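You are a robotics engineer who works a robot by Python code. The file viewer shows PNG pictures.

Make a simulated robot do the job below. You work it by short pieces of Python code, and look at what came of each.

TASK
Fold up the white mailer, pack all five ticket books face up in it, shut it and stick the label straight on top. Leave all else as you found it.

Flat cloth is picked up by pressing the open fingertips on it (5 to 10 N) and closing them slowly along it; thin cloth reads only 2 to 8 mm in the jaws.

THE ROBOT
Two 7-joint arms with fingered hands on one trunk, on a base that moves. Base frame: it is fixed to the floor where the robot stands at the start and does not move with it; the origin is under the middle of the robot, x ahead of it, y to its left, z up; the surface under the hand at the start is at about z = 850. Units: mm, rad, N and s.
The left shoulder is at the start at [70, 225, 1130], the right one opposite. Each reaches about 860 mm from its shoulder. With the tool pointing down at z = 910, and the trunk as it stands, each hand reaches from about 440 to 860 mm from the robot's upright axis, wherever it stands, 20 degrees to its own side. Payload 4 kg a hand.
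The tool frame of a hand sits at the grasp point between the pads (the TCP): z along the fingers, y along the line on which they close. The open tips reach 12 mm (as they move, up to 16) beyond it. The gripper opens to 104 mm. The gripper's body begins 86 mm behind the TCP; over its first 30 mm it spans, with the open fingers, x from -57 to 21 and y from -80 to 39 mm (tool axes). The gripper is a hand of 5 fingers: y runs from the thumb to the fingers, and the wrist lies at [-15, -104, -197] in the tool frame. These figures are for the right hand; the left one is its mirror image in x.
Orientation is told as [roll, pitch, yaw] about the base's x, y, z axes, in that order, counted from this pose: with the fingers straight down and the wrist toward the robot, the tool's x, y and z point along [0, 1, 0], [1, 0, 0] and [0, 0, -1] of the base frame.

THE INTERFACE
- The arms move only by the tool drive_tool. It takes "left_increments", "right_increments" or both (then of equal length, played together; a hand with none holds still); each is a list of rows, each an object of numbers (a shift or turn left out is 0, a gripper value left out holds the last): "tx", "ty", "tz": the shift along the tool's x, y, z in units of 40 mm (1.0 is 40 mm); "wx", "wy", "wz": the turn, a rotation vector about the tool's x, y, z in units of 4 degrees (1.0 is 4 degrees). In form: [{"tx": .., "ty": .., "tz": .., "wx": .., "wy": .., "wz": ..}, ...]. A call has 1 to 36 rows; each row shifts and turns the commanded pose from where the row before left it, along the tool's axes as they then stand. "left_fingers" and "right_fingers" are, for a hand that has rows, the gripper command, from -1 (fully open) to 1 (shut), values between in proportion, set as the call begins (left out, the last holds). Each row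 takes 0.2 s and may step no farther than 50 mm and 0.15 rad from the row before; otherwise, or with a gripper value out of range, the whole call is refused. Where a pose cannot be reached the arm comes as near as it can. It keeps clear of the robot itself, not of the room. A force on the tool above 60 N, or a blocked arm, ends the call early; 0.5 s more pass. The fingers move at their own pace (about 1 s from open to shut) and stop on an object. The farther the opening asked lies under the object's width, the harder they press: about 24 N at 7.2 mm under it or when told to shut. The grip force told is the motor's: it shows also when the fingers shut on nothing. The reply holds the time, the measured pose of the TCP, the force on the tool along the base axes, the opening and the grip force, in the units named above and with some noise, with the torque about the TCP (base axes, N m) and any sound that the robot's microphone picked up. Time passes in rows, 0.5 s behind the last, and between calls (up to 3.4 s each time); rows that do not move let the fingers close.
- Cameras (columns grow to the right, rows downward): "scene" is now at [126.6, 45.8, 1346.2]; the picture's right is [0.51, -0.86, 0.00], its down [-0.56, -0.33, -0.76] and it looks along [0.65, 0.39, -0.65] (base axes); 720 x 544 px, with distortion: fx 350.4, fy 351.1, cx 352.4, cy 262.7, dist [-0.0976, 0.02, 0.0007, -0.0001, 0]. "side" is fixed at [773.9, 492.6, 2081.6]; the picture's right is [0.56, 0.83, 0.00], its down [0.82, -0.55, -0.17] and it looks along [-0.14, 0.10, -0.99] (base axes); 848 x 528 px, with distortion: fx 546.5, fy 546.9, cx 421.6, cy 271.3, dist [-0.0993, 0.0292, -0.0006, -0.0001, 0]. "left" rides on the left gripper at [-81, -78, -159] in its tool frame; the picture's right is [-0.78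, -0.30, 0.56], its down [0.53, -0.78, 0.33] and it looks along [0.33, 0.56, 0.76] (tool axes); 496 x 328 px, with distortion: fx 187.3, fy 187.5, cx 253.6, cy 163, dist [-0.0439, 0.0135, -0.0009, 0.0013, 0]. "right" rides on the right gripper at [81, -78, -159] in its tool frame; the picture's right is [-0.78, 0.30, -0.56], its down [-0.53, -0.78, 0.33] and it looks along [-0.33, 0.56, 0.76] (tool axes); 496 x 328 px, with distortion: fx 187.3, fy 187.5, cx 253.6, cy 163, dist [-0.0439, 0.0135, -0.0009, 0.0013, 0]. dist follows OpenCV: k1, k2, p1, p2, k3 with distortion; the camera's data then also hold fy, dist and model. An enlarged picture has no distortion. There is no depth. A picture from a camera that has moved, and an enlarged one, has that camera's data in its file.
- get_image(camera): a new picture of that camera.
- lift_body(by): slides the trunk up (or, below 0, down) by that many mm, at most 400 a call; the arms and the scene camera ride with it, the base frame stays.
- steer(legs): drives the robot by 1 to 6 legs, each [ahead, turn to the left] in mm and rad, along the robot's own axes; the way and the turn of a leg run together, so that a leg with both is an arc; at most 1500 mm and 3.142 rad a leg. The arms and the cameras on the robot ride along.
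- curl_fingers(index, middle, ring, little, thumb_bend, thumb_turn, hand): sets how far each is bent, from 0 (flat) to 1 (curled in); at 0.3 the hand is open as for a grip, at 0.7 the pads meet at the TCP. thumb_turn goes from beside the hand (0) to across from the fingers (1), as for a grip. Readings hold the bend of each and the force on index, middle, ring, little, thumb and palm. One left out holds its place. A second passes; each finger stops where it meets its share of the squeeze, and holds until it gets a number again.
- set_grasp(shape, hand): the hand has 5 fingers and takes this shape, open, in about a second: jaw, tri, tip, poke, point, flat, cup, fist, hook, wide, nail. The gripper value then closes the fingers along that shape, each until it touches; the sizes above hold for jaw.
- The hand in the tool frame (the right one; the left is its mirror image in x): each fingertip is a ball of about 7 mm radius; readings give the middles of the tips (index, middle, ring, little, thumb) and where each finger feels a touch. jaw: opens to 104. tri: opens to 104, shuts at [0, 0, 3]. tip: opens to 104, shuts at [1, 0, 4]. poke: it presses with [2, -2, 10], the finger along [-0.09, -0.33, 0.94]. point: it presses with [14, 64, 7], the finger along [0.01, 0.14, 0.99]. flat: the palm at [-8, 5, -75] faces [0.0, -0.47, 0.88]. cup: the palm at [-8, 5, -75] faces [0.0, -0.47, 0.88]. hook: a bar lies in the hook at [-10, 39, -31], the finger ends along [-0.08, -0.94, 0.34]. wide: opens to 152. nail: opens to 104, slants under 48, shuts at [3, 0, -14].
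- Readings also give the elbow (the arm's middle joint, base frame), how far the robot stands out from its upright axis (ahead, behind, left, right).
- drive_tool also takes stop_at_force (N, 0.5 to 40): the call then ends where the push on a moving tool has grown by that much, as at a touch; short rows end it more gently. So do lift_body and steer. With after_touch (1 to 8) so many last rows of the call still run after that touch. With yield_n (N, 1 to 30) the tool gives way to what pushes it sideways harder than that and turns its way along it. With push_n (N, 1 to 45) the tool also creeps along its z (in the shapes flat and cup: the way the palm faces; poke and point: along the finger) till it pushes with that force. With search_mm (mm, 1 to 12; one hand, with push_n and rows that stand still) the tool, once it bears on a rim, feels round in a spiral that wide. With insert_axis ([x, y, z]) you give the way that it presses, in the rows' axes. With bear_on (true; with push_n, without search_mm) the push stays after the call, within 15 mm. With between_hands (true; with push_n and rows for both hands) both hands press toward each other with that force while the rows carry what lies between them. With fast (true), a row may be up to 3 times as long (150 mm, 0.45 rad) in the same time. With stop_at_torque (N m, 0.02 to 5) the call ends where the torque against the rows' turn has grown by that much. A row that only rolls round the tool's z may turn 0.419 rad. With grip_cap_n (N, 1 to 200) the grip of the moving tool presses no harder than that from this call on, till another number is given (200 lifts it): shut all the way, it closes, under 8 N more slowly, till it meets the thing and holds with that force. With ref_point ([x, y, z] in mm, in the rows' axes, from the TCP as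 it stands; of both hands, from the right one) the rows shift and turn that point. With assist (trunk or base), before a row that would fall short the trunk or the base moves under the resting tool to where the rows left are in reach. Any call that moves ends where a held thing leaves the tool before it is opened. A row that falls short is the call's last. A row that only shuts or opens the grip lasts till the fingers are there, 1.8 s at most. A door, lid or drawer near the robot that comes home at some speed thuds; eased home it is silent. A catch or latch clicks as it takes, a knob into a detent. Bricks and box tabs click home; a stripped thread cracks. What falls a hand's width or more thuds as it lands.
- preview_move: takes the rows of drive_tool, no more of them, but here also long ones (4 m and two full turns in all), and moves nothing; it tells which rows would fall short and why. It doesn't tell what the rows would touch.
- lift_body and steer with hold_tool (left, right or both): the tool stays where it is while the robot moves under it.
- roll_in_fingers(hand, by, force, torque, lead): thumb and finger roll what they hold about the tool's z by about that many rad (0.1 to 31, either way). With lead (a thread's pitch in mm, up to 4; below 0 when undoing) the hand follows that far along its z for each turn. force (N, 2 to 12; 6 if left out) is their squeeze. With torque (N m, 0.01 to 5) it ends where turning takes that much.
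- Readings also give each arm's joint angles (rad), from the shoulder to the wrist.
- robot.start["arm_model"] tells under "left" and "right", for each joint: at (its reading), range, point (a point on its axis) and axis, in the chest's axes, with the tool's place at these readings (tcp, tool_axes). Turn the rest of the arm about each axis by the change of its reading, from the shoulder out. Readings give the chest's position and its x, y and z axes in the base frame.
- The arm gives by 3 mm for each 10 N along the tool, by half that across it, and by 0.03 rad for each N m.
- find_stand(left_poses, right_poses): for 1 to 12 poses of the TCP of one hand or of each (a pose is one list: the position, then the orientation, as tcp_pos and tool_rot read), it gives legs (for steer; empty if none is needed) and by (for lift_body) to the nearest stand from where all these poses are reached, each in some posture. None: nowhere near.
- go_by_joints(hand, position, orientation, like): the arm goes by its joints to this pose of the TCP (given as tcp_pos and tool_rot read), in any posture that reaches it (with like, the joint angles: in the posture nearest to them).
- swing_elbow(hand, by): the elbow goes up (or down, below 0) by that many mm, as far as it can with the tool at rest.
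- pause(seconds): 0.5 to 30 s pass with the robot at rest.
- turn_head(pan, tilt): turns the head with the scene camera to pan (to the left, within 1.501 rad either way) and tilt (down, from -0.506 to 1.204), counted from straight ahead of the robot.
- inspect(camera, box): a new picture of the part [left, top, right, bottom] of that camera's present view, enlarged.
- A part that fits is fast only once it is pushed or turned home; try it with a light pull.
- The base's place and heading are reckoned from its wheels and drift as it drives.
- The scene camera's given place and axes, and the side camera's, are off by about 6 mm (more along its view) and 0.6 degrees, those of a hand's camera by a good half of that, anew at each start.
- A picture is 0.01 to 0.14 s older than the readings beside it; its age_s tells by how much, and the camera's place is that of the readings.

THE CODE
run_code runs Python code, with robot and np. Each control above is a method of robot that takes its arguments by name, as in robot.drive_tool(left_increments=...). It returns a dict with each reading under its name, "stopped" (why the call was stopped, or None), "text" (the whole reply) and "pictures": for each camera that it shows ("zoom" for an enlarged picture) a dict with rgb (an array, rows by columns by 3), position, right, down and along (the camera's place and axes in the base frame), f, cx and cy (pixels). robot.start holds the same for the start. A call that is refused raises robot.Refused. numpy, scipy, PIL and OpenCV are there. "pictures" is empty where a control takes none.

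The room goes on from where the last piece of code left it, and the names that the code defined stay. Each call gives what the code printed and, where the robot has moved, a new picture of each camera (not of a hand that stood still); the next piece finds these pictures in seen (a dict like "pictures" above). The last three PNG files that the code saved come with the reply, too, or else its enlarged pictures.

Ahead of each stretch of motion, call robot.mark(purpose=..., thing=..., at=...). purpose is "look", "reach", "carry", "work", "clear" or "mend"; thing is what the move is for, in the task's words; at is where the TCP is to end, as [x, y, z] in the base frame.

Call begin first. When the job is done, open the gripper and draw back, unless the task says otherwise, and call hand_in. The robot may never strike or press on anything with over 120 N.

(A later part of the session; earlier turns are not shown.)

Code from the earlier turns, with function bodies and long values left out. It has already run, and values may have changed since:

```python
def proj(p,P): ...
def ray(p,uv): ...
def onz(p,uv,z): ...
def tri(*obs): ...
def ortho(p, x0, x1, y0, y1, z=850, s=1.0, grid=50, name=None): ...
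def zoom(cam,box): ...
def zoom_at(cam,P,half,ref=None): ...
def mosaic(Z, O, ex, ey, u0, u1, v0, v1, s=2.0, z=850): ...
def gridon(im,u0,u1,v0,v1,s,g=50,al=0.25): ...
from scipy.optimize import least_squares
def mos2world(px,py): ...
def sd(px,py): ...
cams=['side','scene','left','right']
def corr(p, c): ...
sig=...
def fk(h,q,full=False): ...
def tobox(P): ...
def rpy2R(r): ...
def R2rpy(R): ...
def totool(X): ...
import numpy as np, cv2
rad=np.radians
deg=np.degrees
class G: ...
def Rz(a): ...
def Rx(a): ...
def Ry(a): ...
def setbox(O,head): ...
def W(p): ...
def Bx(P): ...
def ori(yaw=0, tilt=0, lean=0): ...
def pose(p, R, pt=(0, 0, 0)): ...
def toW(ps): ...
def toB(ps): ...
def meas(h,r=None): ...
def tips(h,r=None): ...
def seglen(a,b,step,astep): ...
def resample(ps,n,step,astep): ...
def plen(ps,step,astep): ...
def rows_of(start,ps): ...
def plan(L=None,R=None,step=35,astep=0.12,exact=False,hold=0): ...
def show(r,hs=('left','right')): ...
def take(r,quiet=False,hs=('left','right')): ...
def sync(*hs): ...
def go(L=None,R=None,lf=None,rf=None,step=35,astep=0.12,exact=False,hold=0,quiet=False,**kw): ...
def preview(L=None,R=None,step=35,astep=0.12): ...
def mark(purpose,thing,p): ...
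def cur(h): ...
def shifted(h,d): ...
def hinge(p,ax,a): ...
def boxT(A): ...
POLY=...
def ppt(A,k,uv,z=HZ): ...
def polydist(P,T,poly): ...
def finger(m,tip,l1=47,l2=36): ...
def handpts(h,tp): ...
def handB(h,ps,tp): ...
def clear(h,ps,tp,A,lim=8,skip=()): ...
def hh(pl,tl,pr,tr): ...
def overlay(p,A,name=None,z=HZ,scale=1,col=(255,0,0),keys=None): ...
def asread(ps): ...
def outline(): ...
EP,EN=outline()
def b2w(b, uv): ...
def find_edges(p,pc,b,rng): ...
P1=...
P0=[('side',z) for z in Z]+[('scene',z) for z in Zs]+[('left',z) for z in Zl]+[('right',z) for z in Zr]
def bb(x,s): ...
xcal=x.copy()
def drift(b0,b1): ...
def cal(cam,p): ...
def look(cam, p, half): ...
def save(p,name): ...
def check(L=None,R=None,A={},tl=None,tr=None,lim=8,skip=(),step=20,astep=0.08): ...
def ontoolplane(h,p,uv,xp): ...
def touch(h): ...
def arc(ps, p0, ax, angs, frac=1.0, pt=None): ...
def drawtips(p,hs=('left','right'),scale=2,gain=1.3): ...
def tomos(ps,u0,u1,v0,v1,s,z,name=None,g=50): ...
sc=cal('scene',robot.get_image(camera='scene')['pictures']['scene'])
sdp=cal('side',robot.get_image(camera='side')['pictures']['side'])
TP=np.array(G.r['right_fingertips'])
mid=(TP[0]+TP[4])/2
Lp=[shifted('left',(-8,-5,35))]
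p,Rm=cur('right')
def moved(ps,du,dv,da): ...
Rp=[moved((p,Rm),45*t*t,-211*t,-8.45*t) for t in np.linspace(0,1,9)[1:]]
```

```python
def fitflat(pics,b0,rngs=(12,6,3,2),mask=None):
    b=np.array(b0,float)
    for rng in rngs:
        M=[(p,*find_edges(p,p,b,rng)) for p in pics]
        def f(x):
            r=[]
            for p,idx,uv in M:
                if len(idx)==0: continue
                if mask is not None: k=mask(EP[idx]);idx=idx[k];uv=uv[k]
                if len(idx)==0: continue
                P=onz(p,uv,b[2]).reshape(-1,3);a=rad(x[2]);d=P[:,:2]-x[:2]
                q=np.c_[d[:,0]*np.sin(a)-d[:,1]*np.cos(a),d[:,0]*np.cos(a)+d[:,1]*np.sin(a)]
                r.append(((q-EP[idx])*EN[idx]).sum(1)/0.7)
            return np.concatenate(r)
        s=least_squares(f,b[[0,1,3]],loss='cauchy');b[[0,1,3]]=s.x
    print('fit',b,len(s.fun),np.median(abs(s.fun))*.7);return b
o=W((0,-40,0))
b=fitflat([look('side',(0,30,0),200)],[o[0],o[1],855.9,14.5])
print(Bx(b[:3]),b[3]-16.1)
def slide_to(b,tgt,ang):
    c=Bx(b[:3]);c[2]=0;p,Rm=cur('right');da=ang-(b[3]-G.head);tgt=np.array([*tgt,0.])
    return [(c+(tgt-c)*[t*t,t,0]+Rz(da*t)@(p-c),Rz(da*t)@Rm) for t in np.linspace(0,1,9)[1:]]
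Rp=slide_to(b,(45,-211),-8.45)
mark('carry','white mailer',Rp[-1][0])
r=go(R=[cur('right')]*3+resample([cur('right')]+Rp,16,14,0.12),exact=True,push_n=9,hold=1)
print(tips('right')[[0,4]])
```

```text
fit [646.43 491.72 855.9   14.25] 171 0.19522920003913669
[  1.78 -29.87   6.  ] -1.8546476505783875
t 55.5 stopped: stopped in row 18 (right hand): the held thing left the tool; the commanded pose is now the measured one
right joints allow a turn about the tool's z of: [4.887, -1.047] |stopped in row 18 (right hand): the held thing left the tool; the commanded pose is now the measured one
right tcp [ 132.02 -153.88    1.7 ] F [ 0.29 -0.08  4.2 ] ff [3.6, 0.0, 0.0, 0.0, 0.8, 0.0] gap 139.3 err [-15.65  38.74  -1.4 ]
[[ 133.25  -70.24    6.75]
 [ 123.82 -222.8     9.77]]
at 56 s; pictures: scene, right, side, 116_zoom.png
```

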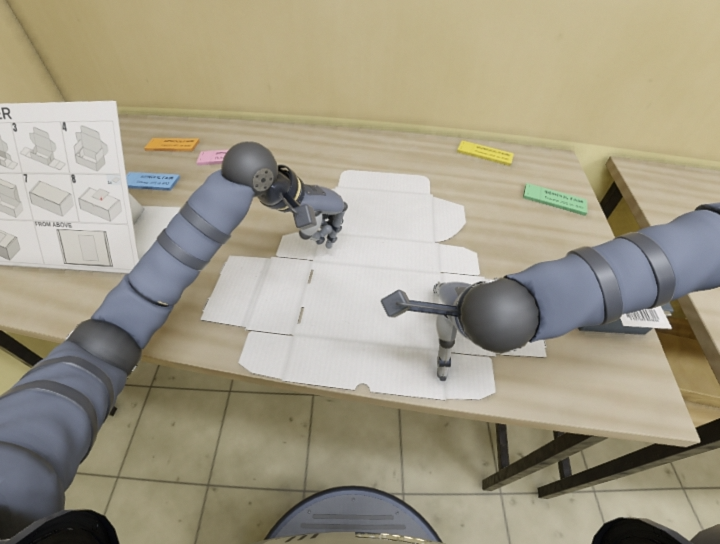

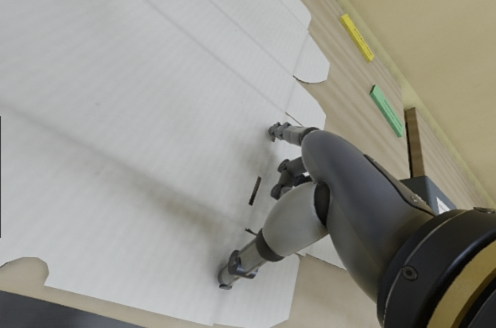

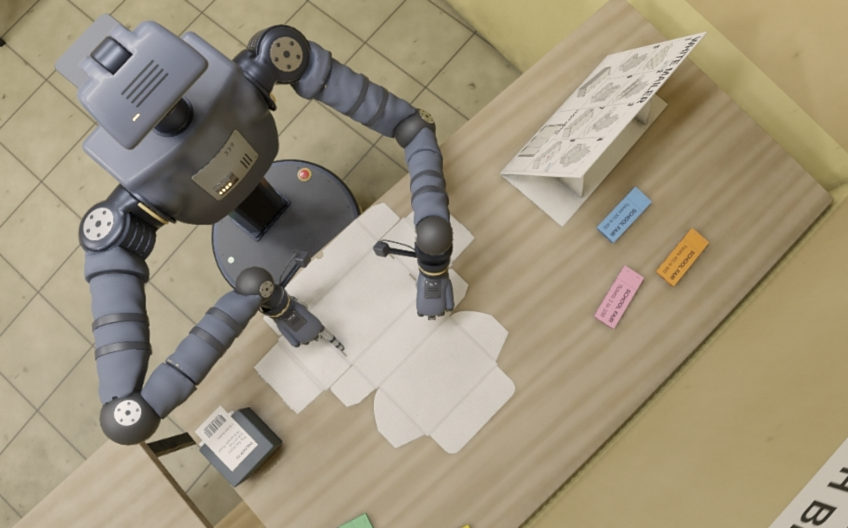

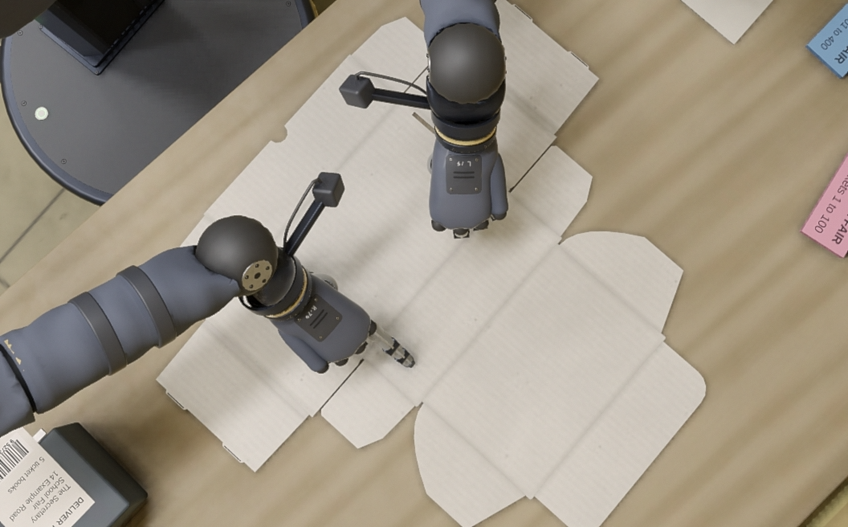

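```python
o=W((18,-105,0))
pic=look('side',(20,-20,0),210)
b=fitflat([pic],[o[0],o[1],855.9,11],rngs=(20,12,6,3,2))
print(Bx(b[:3]),b[3]-16.1)
def inb(b,uv,z): return np.r_[Bx(b2w(b,np.atleast_2d(np.array(uv,float))))[0][:2],z]
sync()
IL=np.array(G.r['left_fingertips'][0]);IR=np.array([9,82,-10.])
Lo=ori(-30,8);Ro=ori(8,-12)
Lp=[pose(inb(b,(-170,105),40),ori(-38,4),IL),pose(inb(b,(-243,92),18),Lo,IL)]
Rp=[shifted('right',(10,8,22)),pose(inb(b,(225,85),32),Ro,IR),pose(inb(b,(243,92),16),Ro,IR)]
print(Lp[-1][0],Rp[-1][0]);check(Lp,Rp,lim=-5);preview(Lp,Rp)
```

```text
fit [588.1  455.39 855.9   10.65] 160 0.11165185464567519
[ 20.5  -95.98   6.  ] -5.44835275944733
[-216.22   20.31   20.57] [ 291.51 -107.71   23.27]
10 hands (119.8, 'cam', 'cam', 0) []
6 rows: every row is in reach
left fingertips at the last pose, as now bent (base frame): [[634.0, 712.0, 867.0], [626.0, 726.0, 916.0], [626.0, 742.0, 924.0], [626.0, 755.0, 930.0], [624.0, 711.0, 911.0]]
right fingertips at the last pose, as now bent (base frame): [[723.0, 235.0, 867.0], [661.0, 187.0, 921.0], [666.0, 172.0, 930.0], [670.0, 162.0, 935.0], [589.0, 165.0, 892.0]]
at 56 s; pictures: scene, side, 120_zoom.png
```

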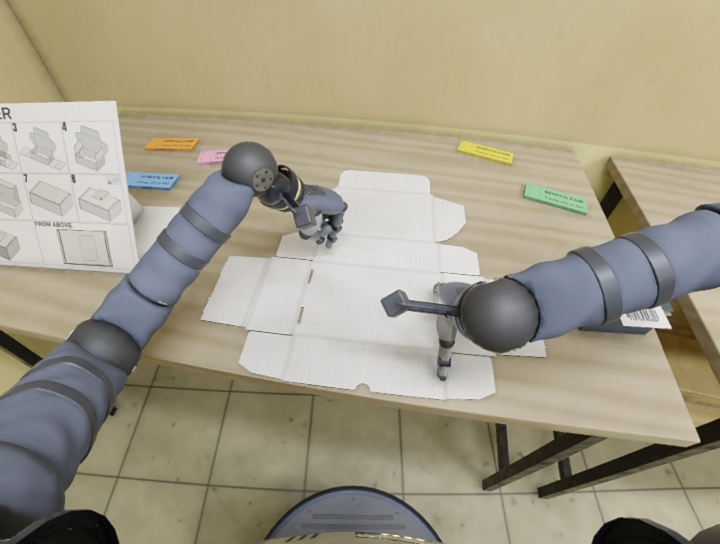

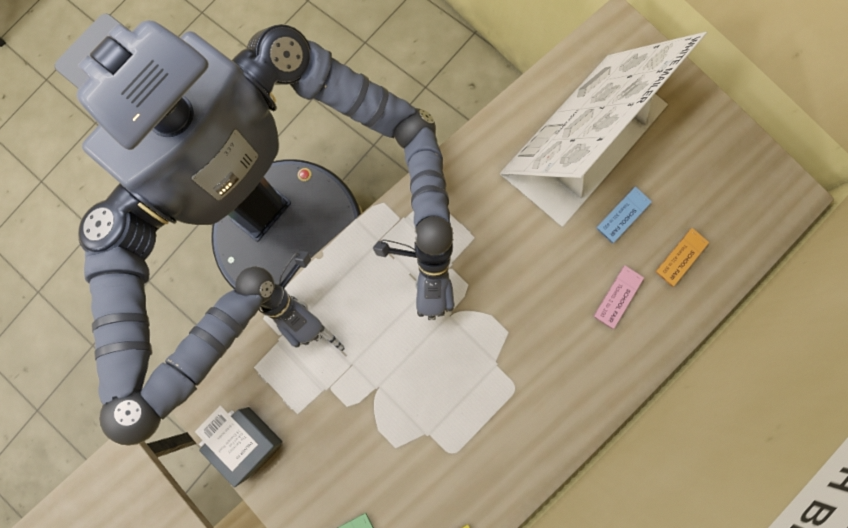

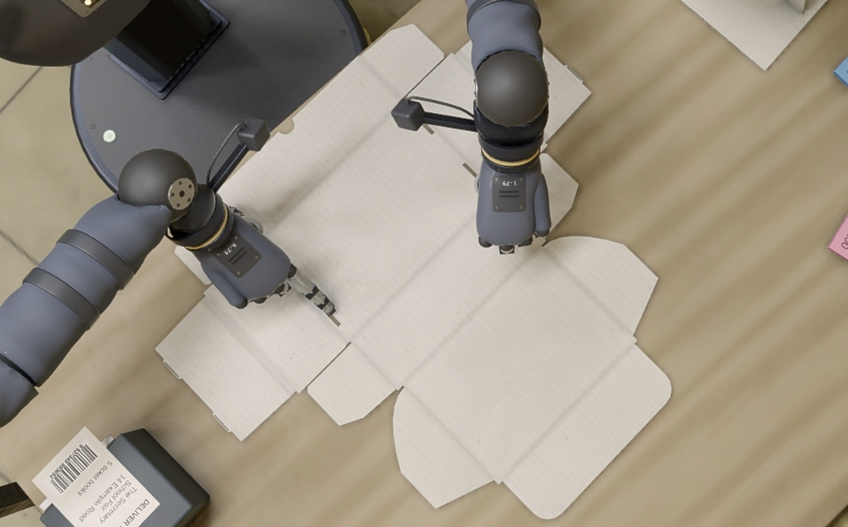

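```python
mark('reach','white mailer',Rp[-1][0])
go(Lp,Rp,step=28)
sync()
print(tips('left')[0],tips('right')[0])
IL=np.array(G.r['left_fingertips'][0]);IR=np.array(G.r['right_fingertips'][0])
Ld=pose(inb(b,(-243,90),10),Lo,IL);Rd=pose(inb(b,(243,90),8),Ro,IR)
r=go([Ld]*4,[Rd]*4,exact=True,push_n=2)
print(tips('left')[0],tips('right')[0],touch('left'),touch('right'))
```

```text
t 56.4 stopped: stopped in row 3 (right hand): the held thing left the tool; the commanded pose is now the measured one
left joints allow a turn about the tool's z of: [2.793, -1.396] |right joints allow a turn about the tool's z of: [4.887, -1.047] |stopped in row 3 (right hand): the held thing left the tool; the commanded pose is now the measured one
left tcp [-78.93  18.59  32.2 ] F [ 0.28  0.23 -0.5 ] ff [0.0, 0.0, 0.0, 0.0, 0.0, 0.0] gap 0.3 err [137.29  -1.72  11.63]
right tcp [ 140.11 -146.74   18.4 ] F [-0.6   0.07  0.  ] ff [0.0, 0.1, 0.0, 0.1, 0.1, 0.1] gap 138.2 err [-151.39  -39.04   -4.87]
[-76.25  15.76  29.59] [140.3  -61.83  23.77]
Traceback (most recent call last):
  File "code40", line 8, in <module>
    r=go([Ld]*4,[Rd]*4,exact=True,push_n=2)
Refused: row 1 steps farther than a row can; nothing moved
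at 56 s; pictures: scene, right, left, side
```

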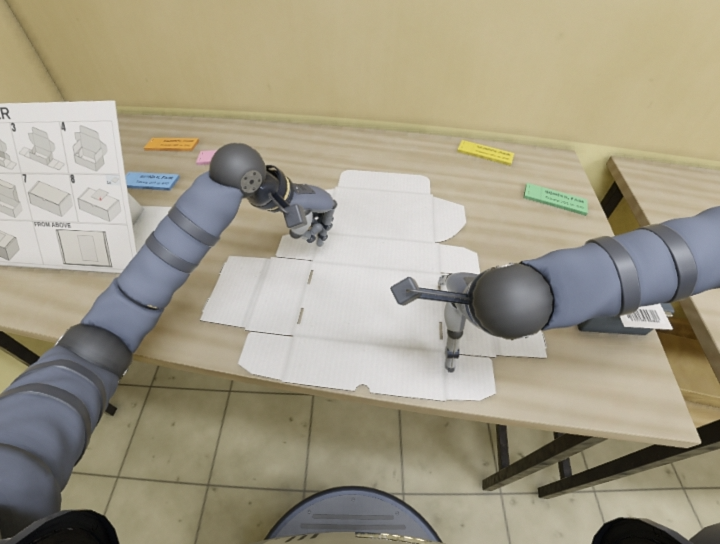

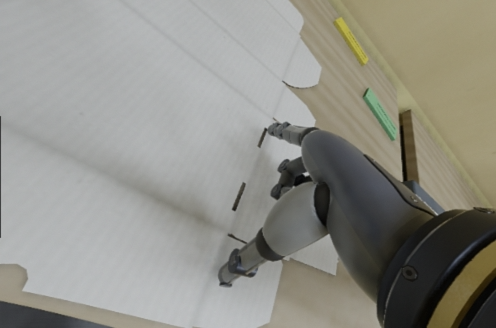

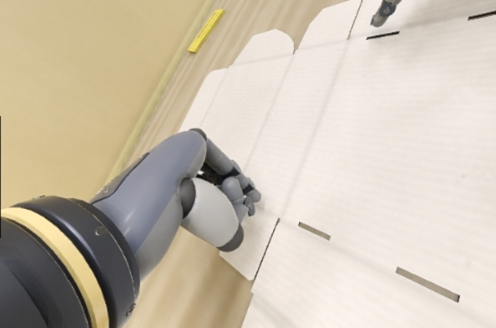

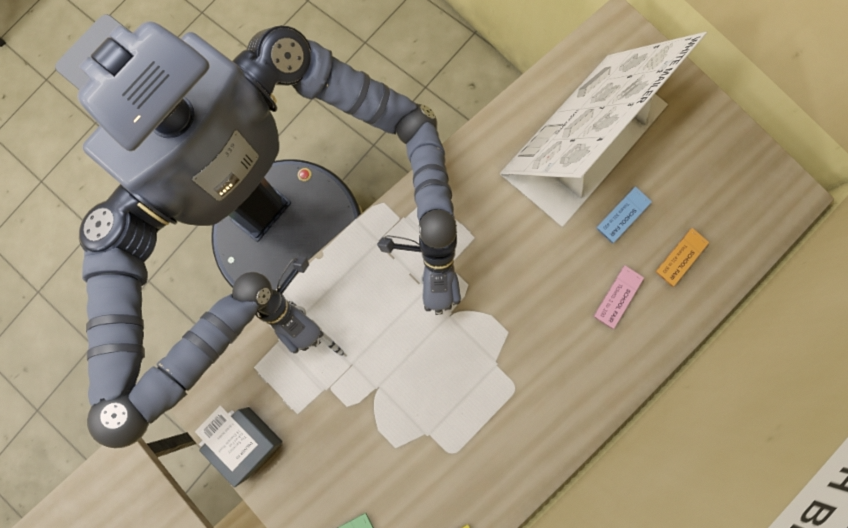

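```python
_go=go
class Stopped(Exception): pass
def go(*a,ok=False,**k):
    r=_go(*a,**k)
    if r['stopped'] and not ok and 'stop_at_force' not in k: raise Stopped(r['stopped'])
    return r
def show(r,hs=('left','right')):
    print('t',r['time'],'stopped:',r['stopped'])
    extra=[l for l in r['text'].split('\n') if not any(l.startswith(k) for k in ('time','left_','right_','trunk','robot x','stands','chest','head pan','left joints','right joints','stopped'))]
    if extra: print(' |'.join(extra))
    for h in hs:
        p,Rm=toB(meas(h,r))
        print(h,'tcp',p,'F',np.array(r[h+'_ft_force'])@G.B,'ff',r[h+'_finger forces'],'gap',r[h+'_finger_gap'],'err',(meas(h,r)[0]-G.cmd[h][0])@G.B)
mark('reach','white mailer',Rp[-1][0])
go(Lp,Rp[1:],step=28)
sync()
print(tips('left')[0],tips('right')[0])
IL=np.array(G.r['left_fingertips'][0]);IR=np.array(G.r['right_fingertips'][0])
Ld=pose(inb(b,(-243,90),10),Lo,IL);Rd=pose(inb(b,(243,90),8),Ro,IR)
r=go([Ld]*4,[Rd]*4,exact=True,push_n=2)
print(tips('left')[0],tips('right')[0],touch('left'),touch('right'))
```

```text
t 58.1 stopped: None
left tcp [-215.48   19.7    22.1 ] F [ 0.51 -0.77 -1.  ] ff [0.0, 0.1, 0.0, 0.0, 0.0, 0.0] gap 0.3 err [ 0.74 -0.61  1.53]
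right tcp [ 292.71 -109.91   24.  ] F [ 0.85  0.07 -0.1 ] ff [0.0, 0.0, 0.1, 0.1, 0.0, 0.0] gap 138.0 err [ 1.2  -2.21  0.73]
[-211.92   18.05   19.54] [271.09 -28.49  18.1 ]
t 59.4 stopped: None
left tcp [-216.31   18.27   10.8 ] F [ 0.04 -0.95  3.8 ] ff [3.4, 0.1, 0.0, 0.0, 0.0, 0.1] gap 0.3 err [ 0.1  -0.05 -1.77]
right tcp [ 292.95 -111.23   11.3 ] F [0.45 0.49 0.8 ] ff [0.0, 0.0, 0.0, 0.1, 0.0, 0.0] gap 142.5 err [ 0.17 -0.45 -3.22]
[-214.35   17.44    7.61] [270.2  -23.9    7.29] ['left_touch: [[-4.8, 1.5, 11.3], -, -, -, -]'] []
at 59 s; pictures: scene, right, left, side
```

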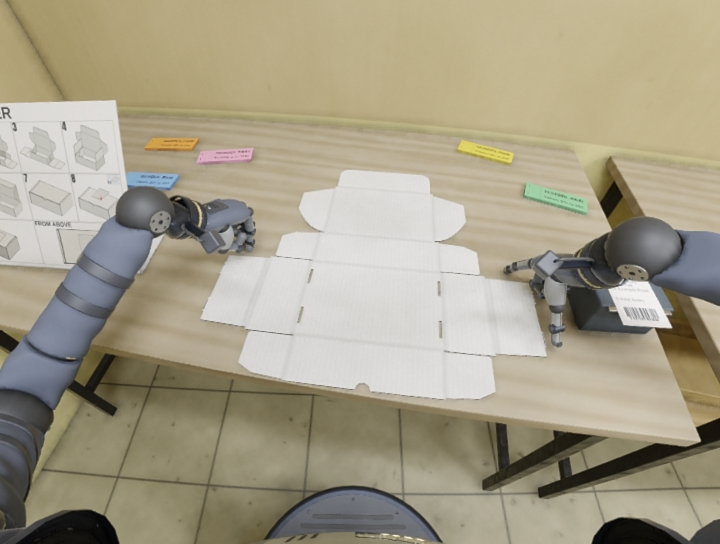

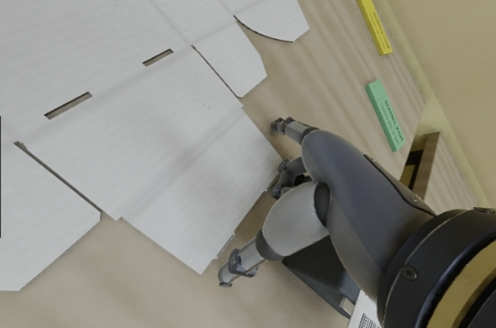

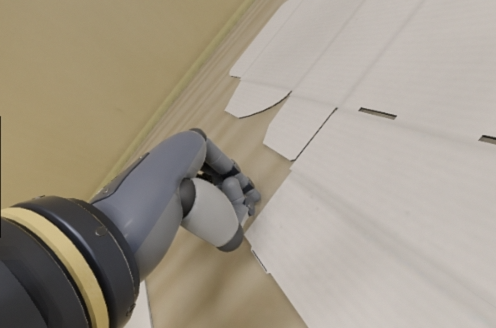

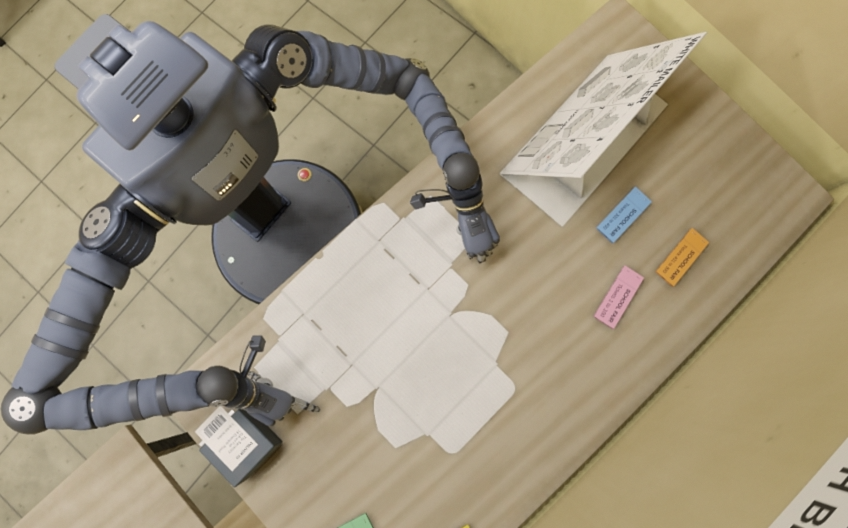

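```python
IL=np.array(G.r['left_fingertips'][0]);IR=np.array(G.r['right_fingertips'][0])
def bf(c,ang,uv,z): return np.r_[(Rz(ang)@[uv[0],uv[1],0])[:2]+c,z]
zl=tips('left')[0][2];zr=tips('right')[0][2]-0.5
Lp=[pose(bf(np.array([22,-207.]),-8.45,(-243,78.5),zl),ori(-35,4),IL)]
Rp=[pose(bf(np.array([22,-207.]),-8.45,(243,80),zr),ori(20,-14),IR)]
preview(Lp,Rp,step=10)
```

```text
14 rows: every row is in reach
left fingertips at the last pose, as now bent (base frame): [[527.0, 674.0, 856.0], [524.0, 687.0, 905.0], [525.0, 704.0, 913.0], [527.0, 716.0, 919.0], [520.0, 673.0, 900.0]]
right fingertips at the last pose, as now bent (base frame): [[592.0, 193.0, 858.0], [539.0, 132.0, 912.0], [547.0, 118.0, 921.0], [554.0, 109.0, 927.0], [473.0, 95.0, 884.0]]
at 59 s; pictures: scene, side
```

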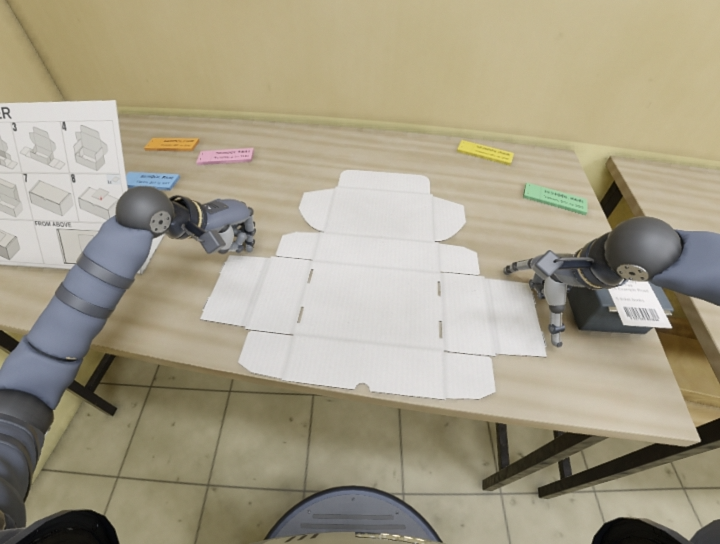

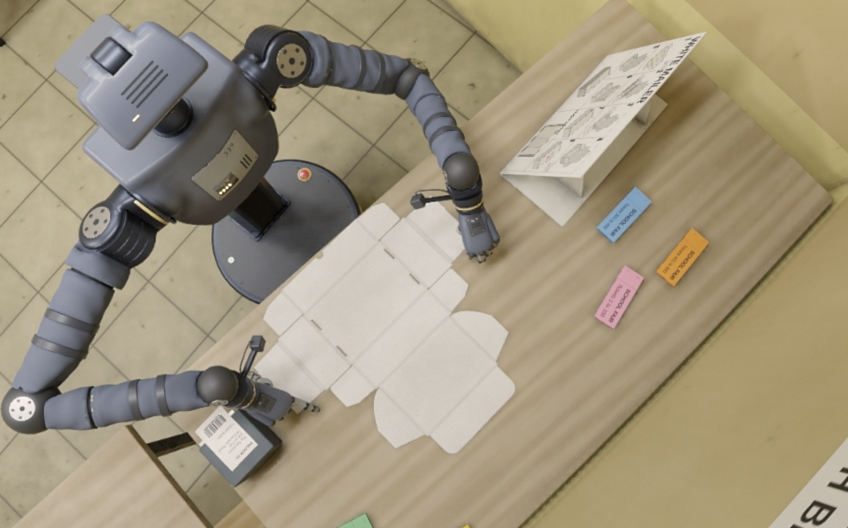

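```python
mark('carry','white mailer',Rp[-1][0])
r=go(Lp,Rp,step=9,push_n=2.5,hold=1)
print(tips('left')[0],tips('right')[0],touch('left'),touch('right'))
o=W((22,-207,0))
pic=look('side',(20,-110,0),210)
b=fitflat([pic],[o[0],o[1],855.9,7.65],rngs=(20,12,6,3,2))
print(Bx(b[:3]),b[3]-16.1)
```

```text
t 63.1 stopped: None
right hand out of reach, approached as far as the arm can: row 15 (row 15: joint 4 at its end (1 is at the shoulder); short by 2.0 mm and 0.0 rad)
left tcp [-208.96  -92.93   12.5 ] F [0.14 1.21 1.  ] ff [1.4, 0.0, 0.0, 0.0, 0.0, 0.0] gap 0.3 err [-0.4  -0.47  1.68]
right tcp [ 313.25 -241.05   18.3 ] F [-0.44 -0.81  0.7 ] ff [0.2, 0.0, 0.0, 0.0, 0.0, 0.0] gap 139.2 err [-0.78  3.24  4.24]
[-206.64  -93.77    8.92] [ 277.23 -163.58    8.28] ['left_touch: [[-2.4, 2.2, 9.0], -, -, -, -]'] []
fit [502.67 427.09 855.9   11.2 ] 185 0.17217865915966968
[  24.   -185.91    6.  ] -4.898841110417875
at 63 s; pictures: scene, right, left, side, 133_zoom.png
```

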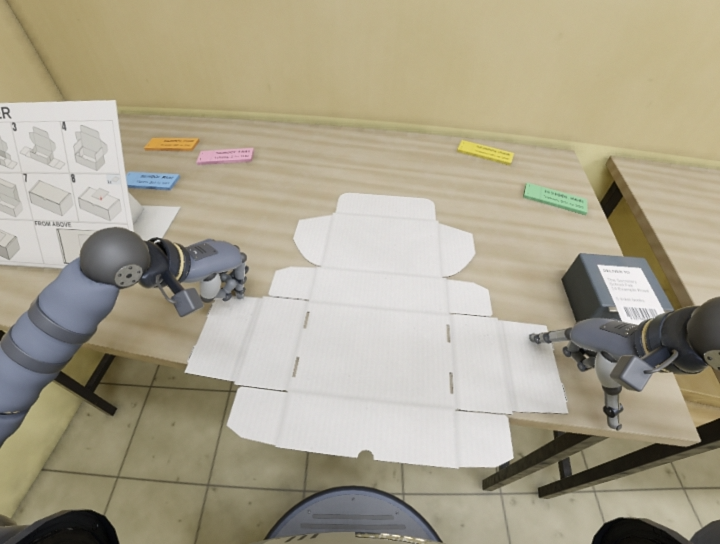

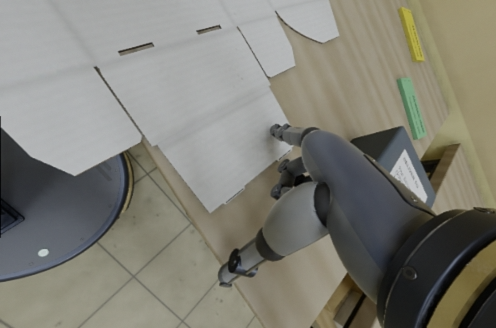

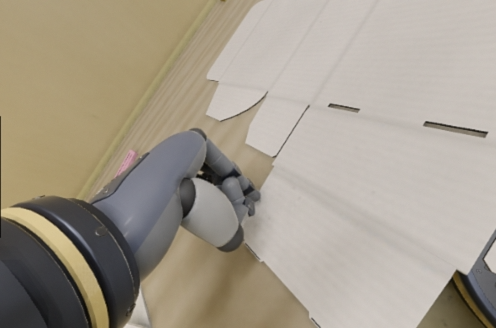

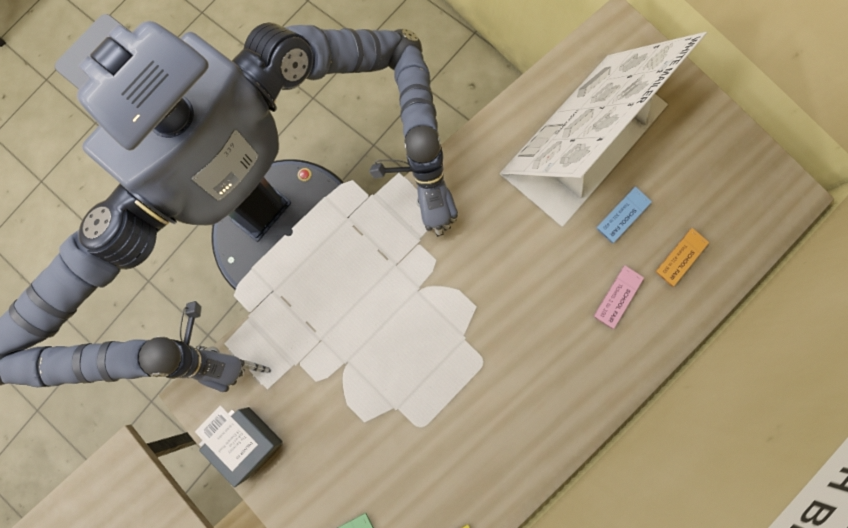

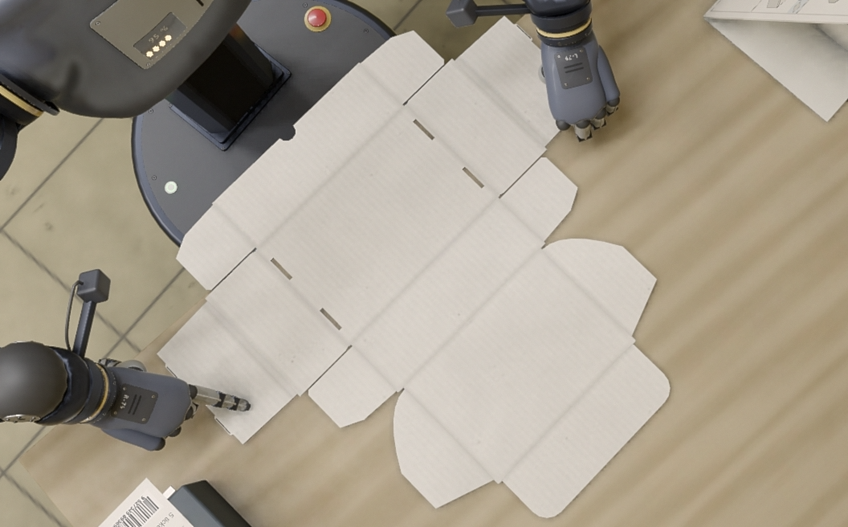

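```python
EDGE=np.array([W((-400,-193.5,0)),W((400,-312.7,0))])   # table edge, base frame
mark('clear','white mailer',cur('right')[0]+[0,0,45])
take(robot.lift_body(by=45));sync()
mark('reach','white mailer',cur('right')[0]+[-40,-215,0])
take(robot.steer(legs=[[-215,-0.10]]));sync()
print(G.r['robot x, y, heading'],G.r['chest position'])
```

```text
t 64.4 stopped: None
left tcp [-207.77  -91.71   56.7 ] F [ 0.22 -0.69  0.2 ] ff [0.0, 0.0, 0.0, 0.0, 0.0, 0.0] gap 0.3 err [ 1.18  1.22 44.2 ]
right tcp [ 313.94 -239.38   63.9 ] F [-0.45  0.23  0.2 ] ff [0.0, 0.0, 0.0, 0.0, 0.0, 0.1] gap 137.3 err [ 0.69  1.67 45.6 ]
t 66.6 stopped: None
left tcp [-166.87 -287.53   56.1 ] F [ 0.6  -0.07  0.9 ] ff [0.0, 0.0, 0.0, 0.1, 0.0, 0.0] gap 0.3 err [  40.9  -195.82   -0.6 ]
right tcp [ 336.9  -487.27   63.7 ] F [-0.26 -0.55 -0.6 ] ff [0.0, 0.0, 0.1, 0.1, 0.0, 0.0] gap 135.9 err [  22.96 -247.89   -0.2 ]
[-67.6, 294.0, 0.193] [-66.0, 295.1, 1172.9]
at 67 s; pictures: scene, right, left, side
```

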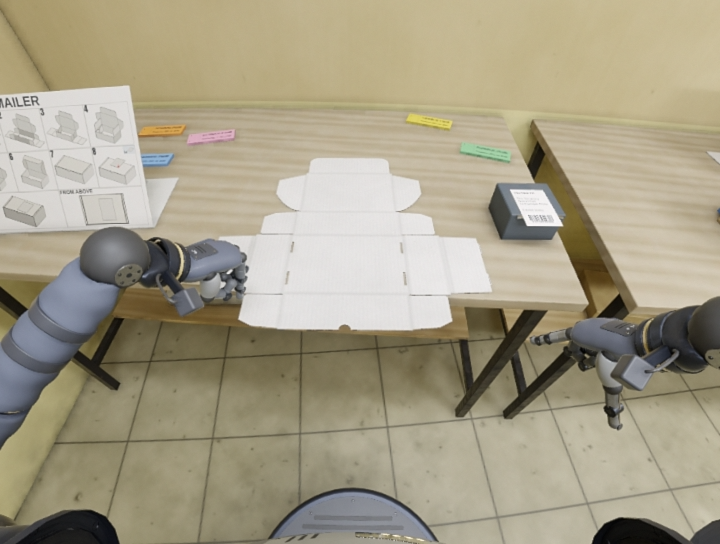

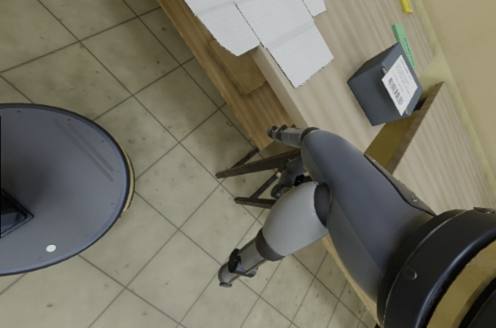

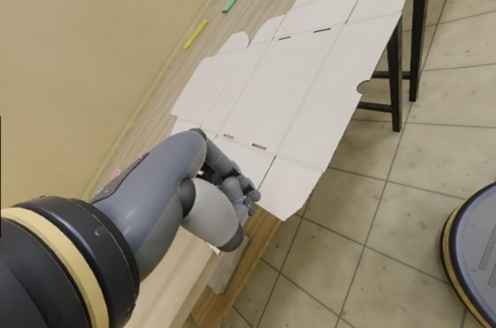

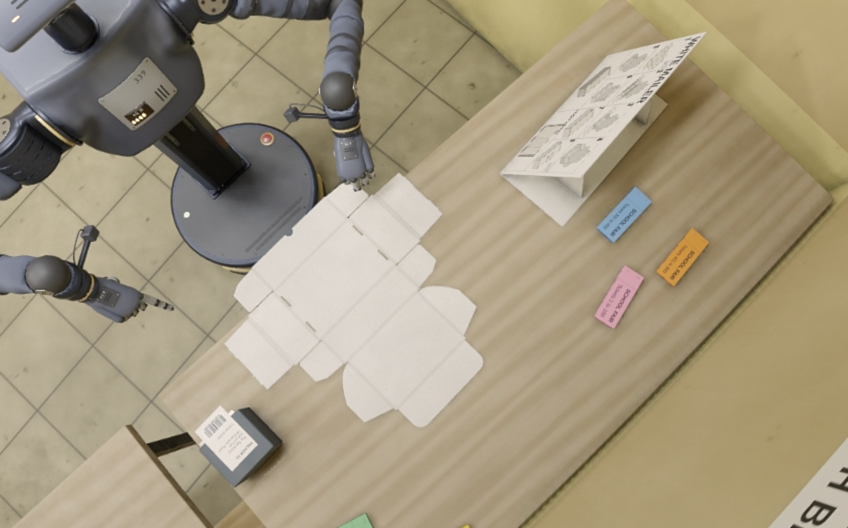

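```python
P2=[('scene',zoom('scene',[235,215,365,335])),('scene',zoom('scene',[365,215,500,335])),('scene',zoom('scene',[270,150,430,240])),
    ('right',zoom('right',[170,0,345,95])),('left',zoom('left',[160,20,320,170])),('left',zoom('left',[270,0,420,130])),('left',zoom('left',[230,110,380,230]))]
P3=[('side',zoom('side',[215,265,395,400])),('side',zoom('side',[290,165,470,300])),('side',zoom('side',[330,275,510,435]))]
allp=[(0,c_,p) for c_,p in P0]+[(1,c_,p) for c_,p in P1]+[(2,c_,p) for c_,p in P2]+[(3,c_,p) for c_,p in P3]
Rd,td=G.drift;b3=Rd.T@(b[:3]-td)
x=np.r_[xcal[:24],xcal[[24,25,27]],xcal[28:31],b[[0,1,3]],b3[0],b3[1],b[3]+0.23]
ZT=852.7
def bb(x,s): v=x[24+3*s:27+3*s];return np.array([v[0],v[1],ZT,v[2]])
for rng in (10,6,3,2):
    M=[]
    for s,c_,p in allp:
        idx,uv=find_edges(p,corr(p,x[6*cams.index(c_):][:6]),bb(x,s),rng)
        if s>=2 and len(idx): k=EP[idx][:,1]>-80;idx=idx[k];uv=uv[k]
        M.append((s,c_,p,idx,uv))
    def f(x):
        r=[]
        for s,c_,p,idx,uv in M:
            if len(idx)==0: continue
            pc=corr(p,x[6*cams.index(c_):][:6]);b=bb(x,s);P=onz(pc,uv,b[2]).reshape(-1,3);a=rad(b[3]);d=P[:,:2]-b[:2]
            q=np.c_[d[:,0]*np.sin(a)-d[:,1]*np.cos(a),d[:,0]*np.cos(a)+d[:,1]*np.sin(a)]
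            r.append(((q-EP[idx])*EN[idx]).sum(1)/1.0)
        return np.concatenate(r+[x[6*i:6*i+6]/sig[c_]*1.5 for i,c_ in enumerate(cams)])
    sol=least_squares(f,x,loss='soft_l1',x_scale='jac');x=sol.x
print([len(m[3]) for m in M],np.median(abs(sol.fun)),x[24:].reshape(-1,3))
for i,k in enumerate(cams): print(k,x[6*i:6*i+3],deg(x[6*i+3:6*i+6]))
xcal2=x.copy();CC={k:x[6*i:6*i+6] for i,k in enumerate(cams)}
G.drift=drift(bb(x,3),bb(x,2));print(G.drift)
setbox((x[30],x[31],850),x[32])
sdp=cal('side',robot.get_image(camera='side')['pictures']['side']);sc=cal('scene',robot.get_image(camera='scene')['pictures']['scene'])
tomos([sdp],-420,420,-200,100,1.4,0,'a.png');tomos([sc],-420,420,-200,100,1.4,0,'b.png')
save(drawtips(cal('scene',zoom('scene',[500,300,680,440]))),'c.png')
```

```text
[50, 29, 30, 43, 27, 44, 6, 60, 36, 85, 73, 30, 42, 72, 72, 62, 44, 24, 63, 24, 42, 15, 36, 77, 37, 53, 17, 0, 42, 42, 81] 0.19799212601259342 [[672.4  510.5   16.59]
 [675.75 505.24  16.35]
 [504.8  430.43  11.54]
 [501.31 434.43  11.7 ]]
side [-0.11 -0.66  6.62] [-0.27 -0.1   0.06]
scene [ -2.14  -1.62 -12.47] [-0.49 -0.55 -0.6 ]
left [ 2.48  3.68 -3.98] [ 0.18  0.06 -0.15]
right [-1.79 -0.12  5.14] [-0.05 -0.37 -0.17]
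(array([[ 1.,  0.,  0.],
       [-0.,  1., -0.],
       [-0.,  0.,  1.]]), array([ 2.33, -2.66,  0.  ]))
at 67 s; pictures: a.png, b.png, c.png
```

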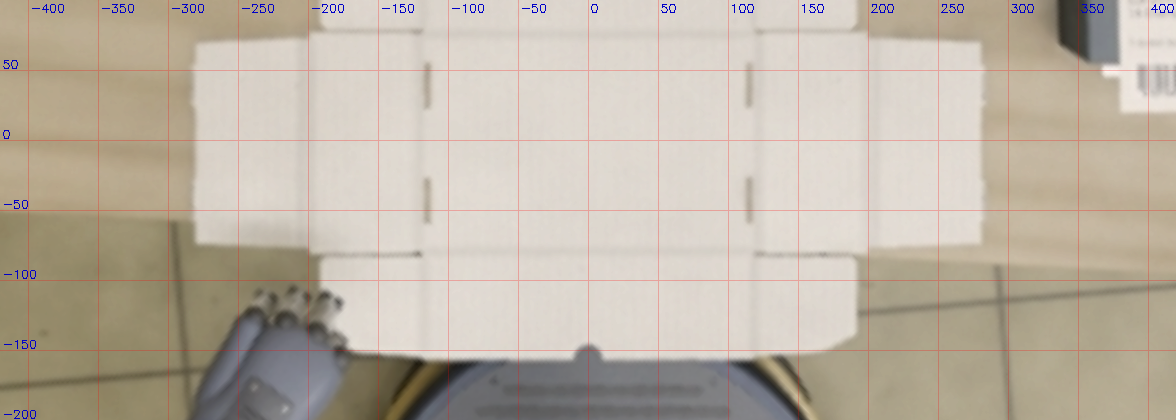

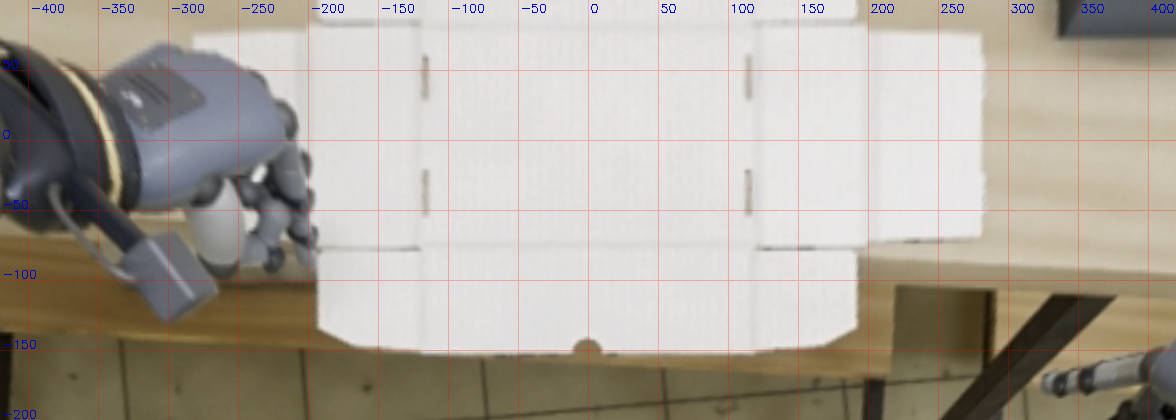

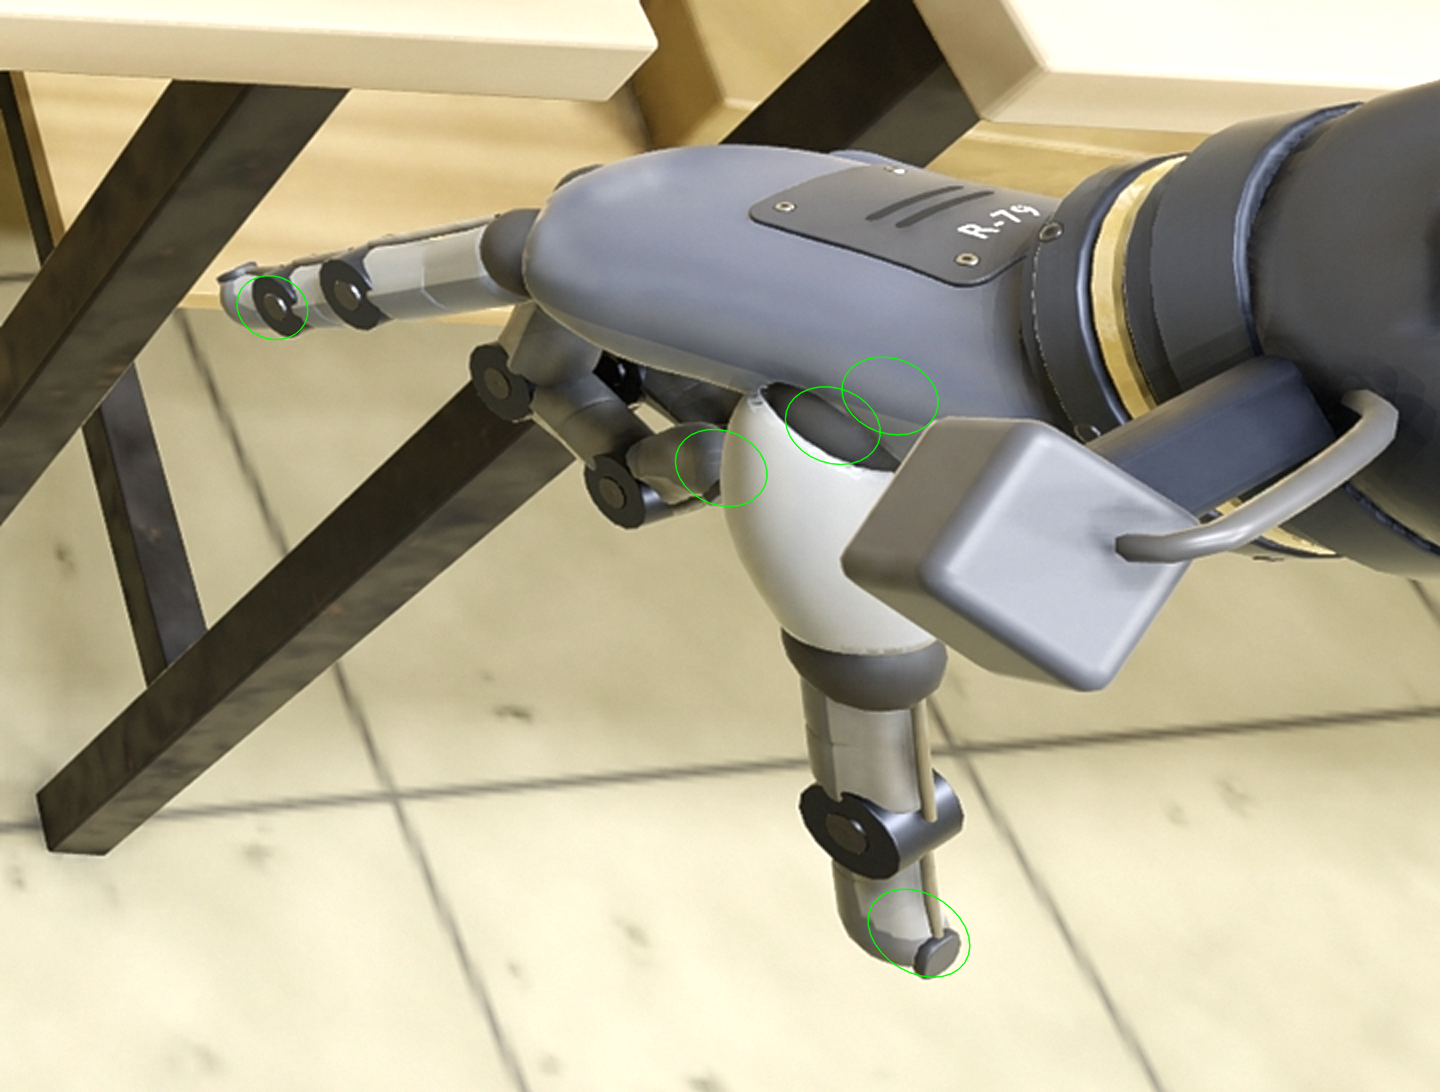

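```python
sync()
IL=np.array([-2.2,0.1,3.2]);IR=np.array([9,82,-10.])
def fw(th,u=45,r=58,off=9): a=rad(th);return np.array([u,-77-r*np.cos(a)-off*np.sin(a),1.3+r*np.sin(a)-off*np.cos(a)])
Ro=ori(20,22)
Lp=[pose((-70,0,40),ori(-48,6),IL),pose((-45,18,17),ori(-50,8),IL)]
Rp=[pose((90,-200,-15),Ro,IR),pose((52,-165,-25),Ro,IR),pose((45,-135,-24),Ro,IR)]
check(Lp,Rp,skip=(),lim=3);preview(Lp,Rp+[pose(fw(t),Ro,IR) for t in (0,30,60,90,120)])
```

```text
17 hands (168.7, 'indexT', 'indexT', 16) [(('right', 'thumbT', 'table'), (-96.0, 15)), (('right', 'th1', 'table'), (-78.7, 15)), (('right', 'th0', 'table'), (-43.9, 15)), (('right', 'middle1', 'table'), (-37.5, 15)), (('right', 'ring1', 'table'), (-36.9, 15)), (('right', 'middle2', 'table'), (-36.5, 15)), (('right', 'ring2', 'table'), (-35.9, 15)), (('right', 'indexT', 'table'), (-13.2, 10))]
14 rows: right hand would fall short: row 1, 2, 3, 4, 5, 6, 7, 8 (row 1: joint 4 at its end (1 is at the shoulder); short by 32.0 mm and 0.087 rad; another posture of the arm reaches the last pose; with assist the robot looks for a place from which the rows are in reach)
left fingertips at the last pose, as now bent (base frame): [[514.0, 478.0, 868.0], [512.0, 494.0, 917.0], [518.0, 509.0, 924.0], [524.0, 520.0, 930.0], [504.0, 481.0, 911.0]]
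right fingertips at the last pose, as now bent (base frame): [[458.0, 375.0, 907.0], [390.0, 312.0, 910.0], [392.0, 295.0, 917.0], [395.0, 284.0, 921.0], [347.0, 297.0, 843.0]]
at 67 s; pictures: scene, side
```

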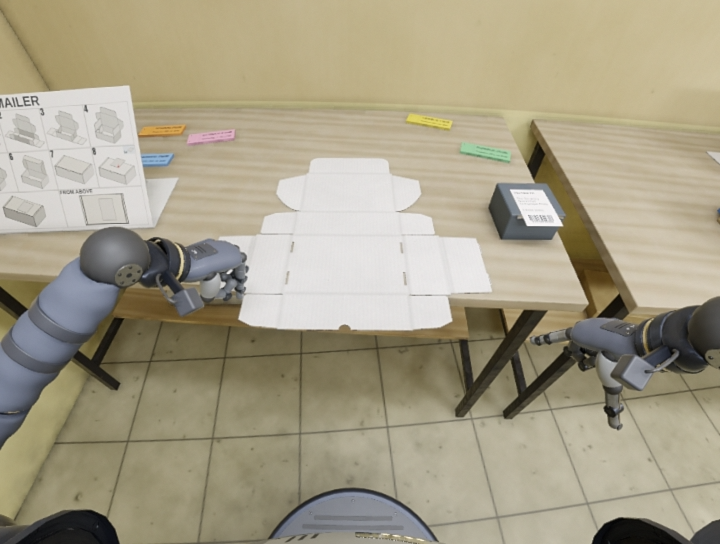

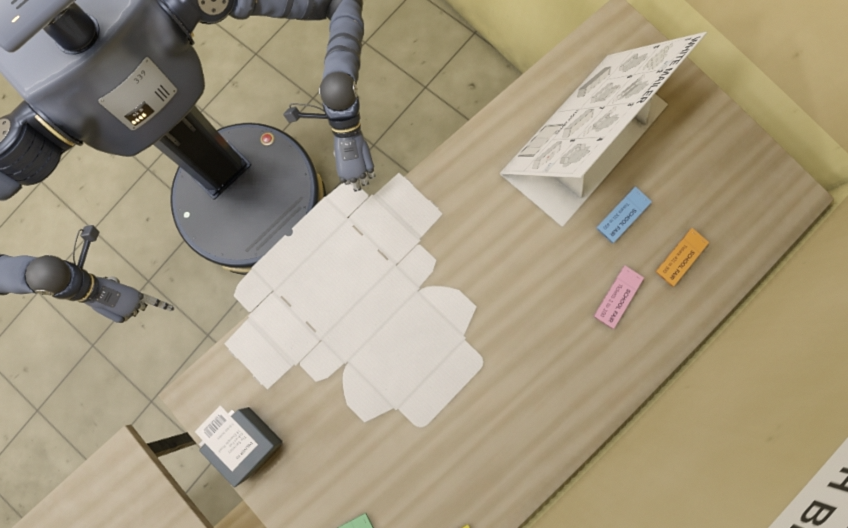

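```python
G.edge=np.array([W((-400,-50,0)),W((400,-93,0))])
def tabled(P):
    a,c=Bx(G.edge);e=(c-a)[:2]/np.linalg.norm((c-a)[:2]);n=np.array([e[1],-e[0]])
    out=(P[:,:2]-a[:2])@n;dz=np.maximum(P[:,2],-32-P[:,2])
    return np.where((out<0)&(dz<0),np.maximum(out,dz),np.hypot(np.maximum(out,0),np.maximum(dz,0)))
def clear(h,ps,tp,A,lim=8,skip=()):
    P,r,nm=handB(h,ps,tp);T=boxT(A);out={}
    ds={k:polydist(P,T[k],POLY[k])-r for k in POLY if k not in skip};ds['table']=tabled(P)-r
    for k,d in ds.items():
        for n in set(nm[d<lim]): out[(str(n),k)]=round(float(d[nm==n].min()),1)
    return dict(sorted(out.items(),key=lambda kv:kv[1])[:7])
def shoulder(h): return Bx(np.array(G.r['chest position'])+np.array([70,225 if h=='left' else -225,0])@np.array(G.r['chest axes']))
def wristB(h,ps): return ps[0]+ps[1]@np.array([15 if h=='left' else -15,-104,-197.])
def sw(h,pss): return [round(float(np.linalg.norm(wristB(h,p)-shoulder(h)))) for p in pss]
print(shoulder('right'),tips('right')[0])
Rp=[pose((275,-165,-5),ori(24,-5),IR),pose((190,-178,-22),ori(22,10),IR),pose((75,-175,-26),Ro,IR),pose((45,-135,-24),Ro,IR)]
print(sw('right',[cur('right')]+Rp))
check(Lp,Rp,skip=(),lim=5);preview(Lp,Rp+[pose(fw(t),Ro,IR) for t in (0,30,60,90,120)])
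```

```text
[ 243.72 -517.54  322.84] [ 304.4  -204.46   52.51]
[236, 272, 248, 281, 307]
18 hands (168.7, 'indexT', 'indexT', 17) [(('right', 'index2', 'F'), (2.8, 17)), (('right', 'index1', 'F'), (3.1, 17))]
15 rows: right hand would fall short: row 7, 8, 9, 10 (row 7: joint 5, 7 at its end (1 is at the shoulder); short by 20.0 mm and 0.035 rad; another posture of the arm reaches the last pose; with assist the robot looks for a place from which the rows are in reach)
left fingertips at the last pose, as now bent (base frame): [[514.0, 478.0, 868.0], [512.0, 494.0, 917.0], [519.0, 509.0, 924.0], [524.0, 520.0, 930.0], [504.0, 481.0, 911.0]]
right fingertips at the last pose, as now bent (base frame): [[458.0, 375.0, 907.0], [390.0, 312.0, 910.0], [392.0, 295.0, 917.0], [395.0, 284.0, 921.0], [347.0, 297.0, 843.0]]
at 67 s; pictures: scene, side
```

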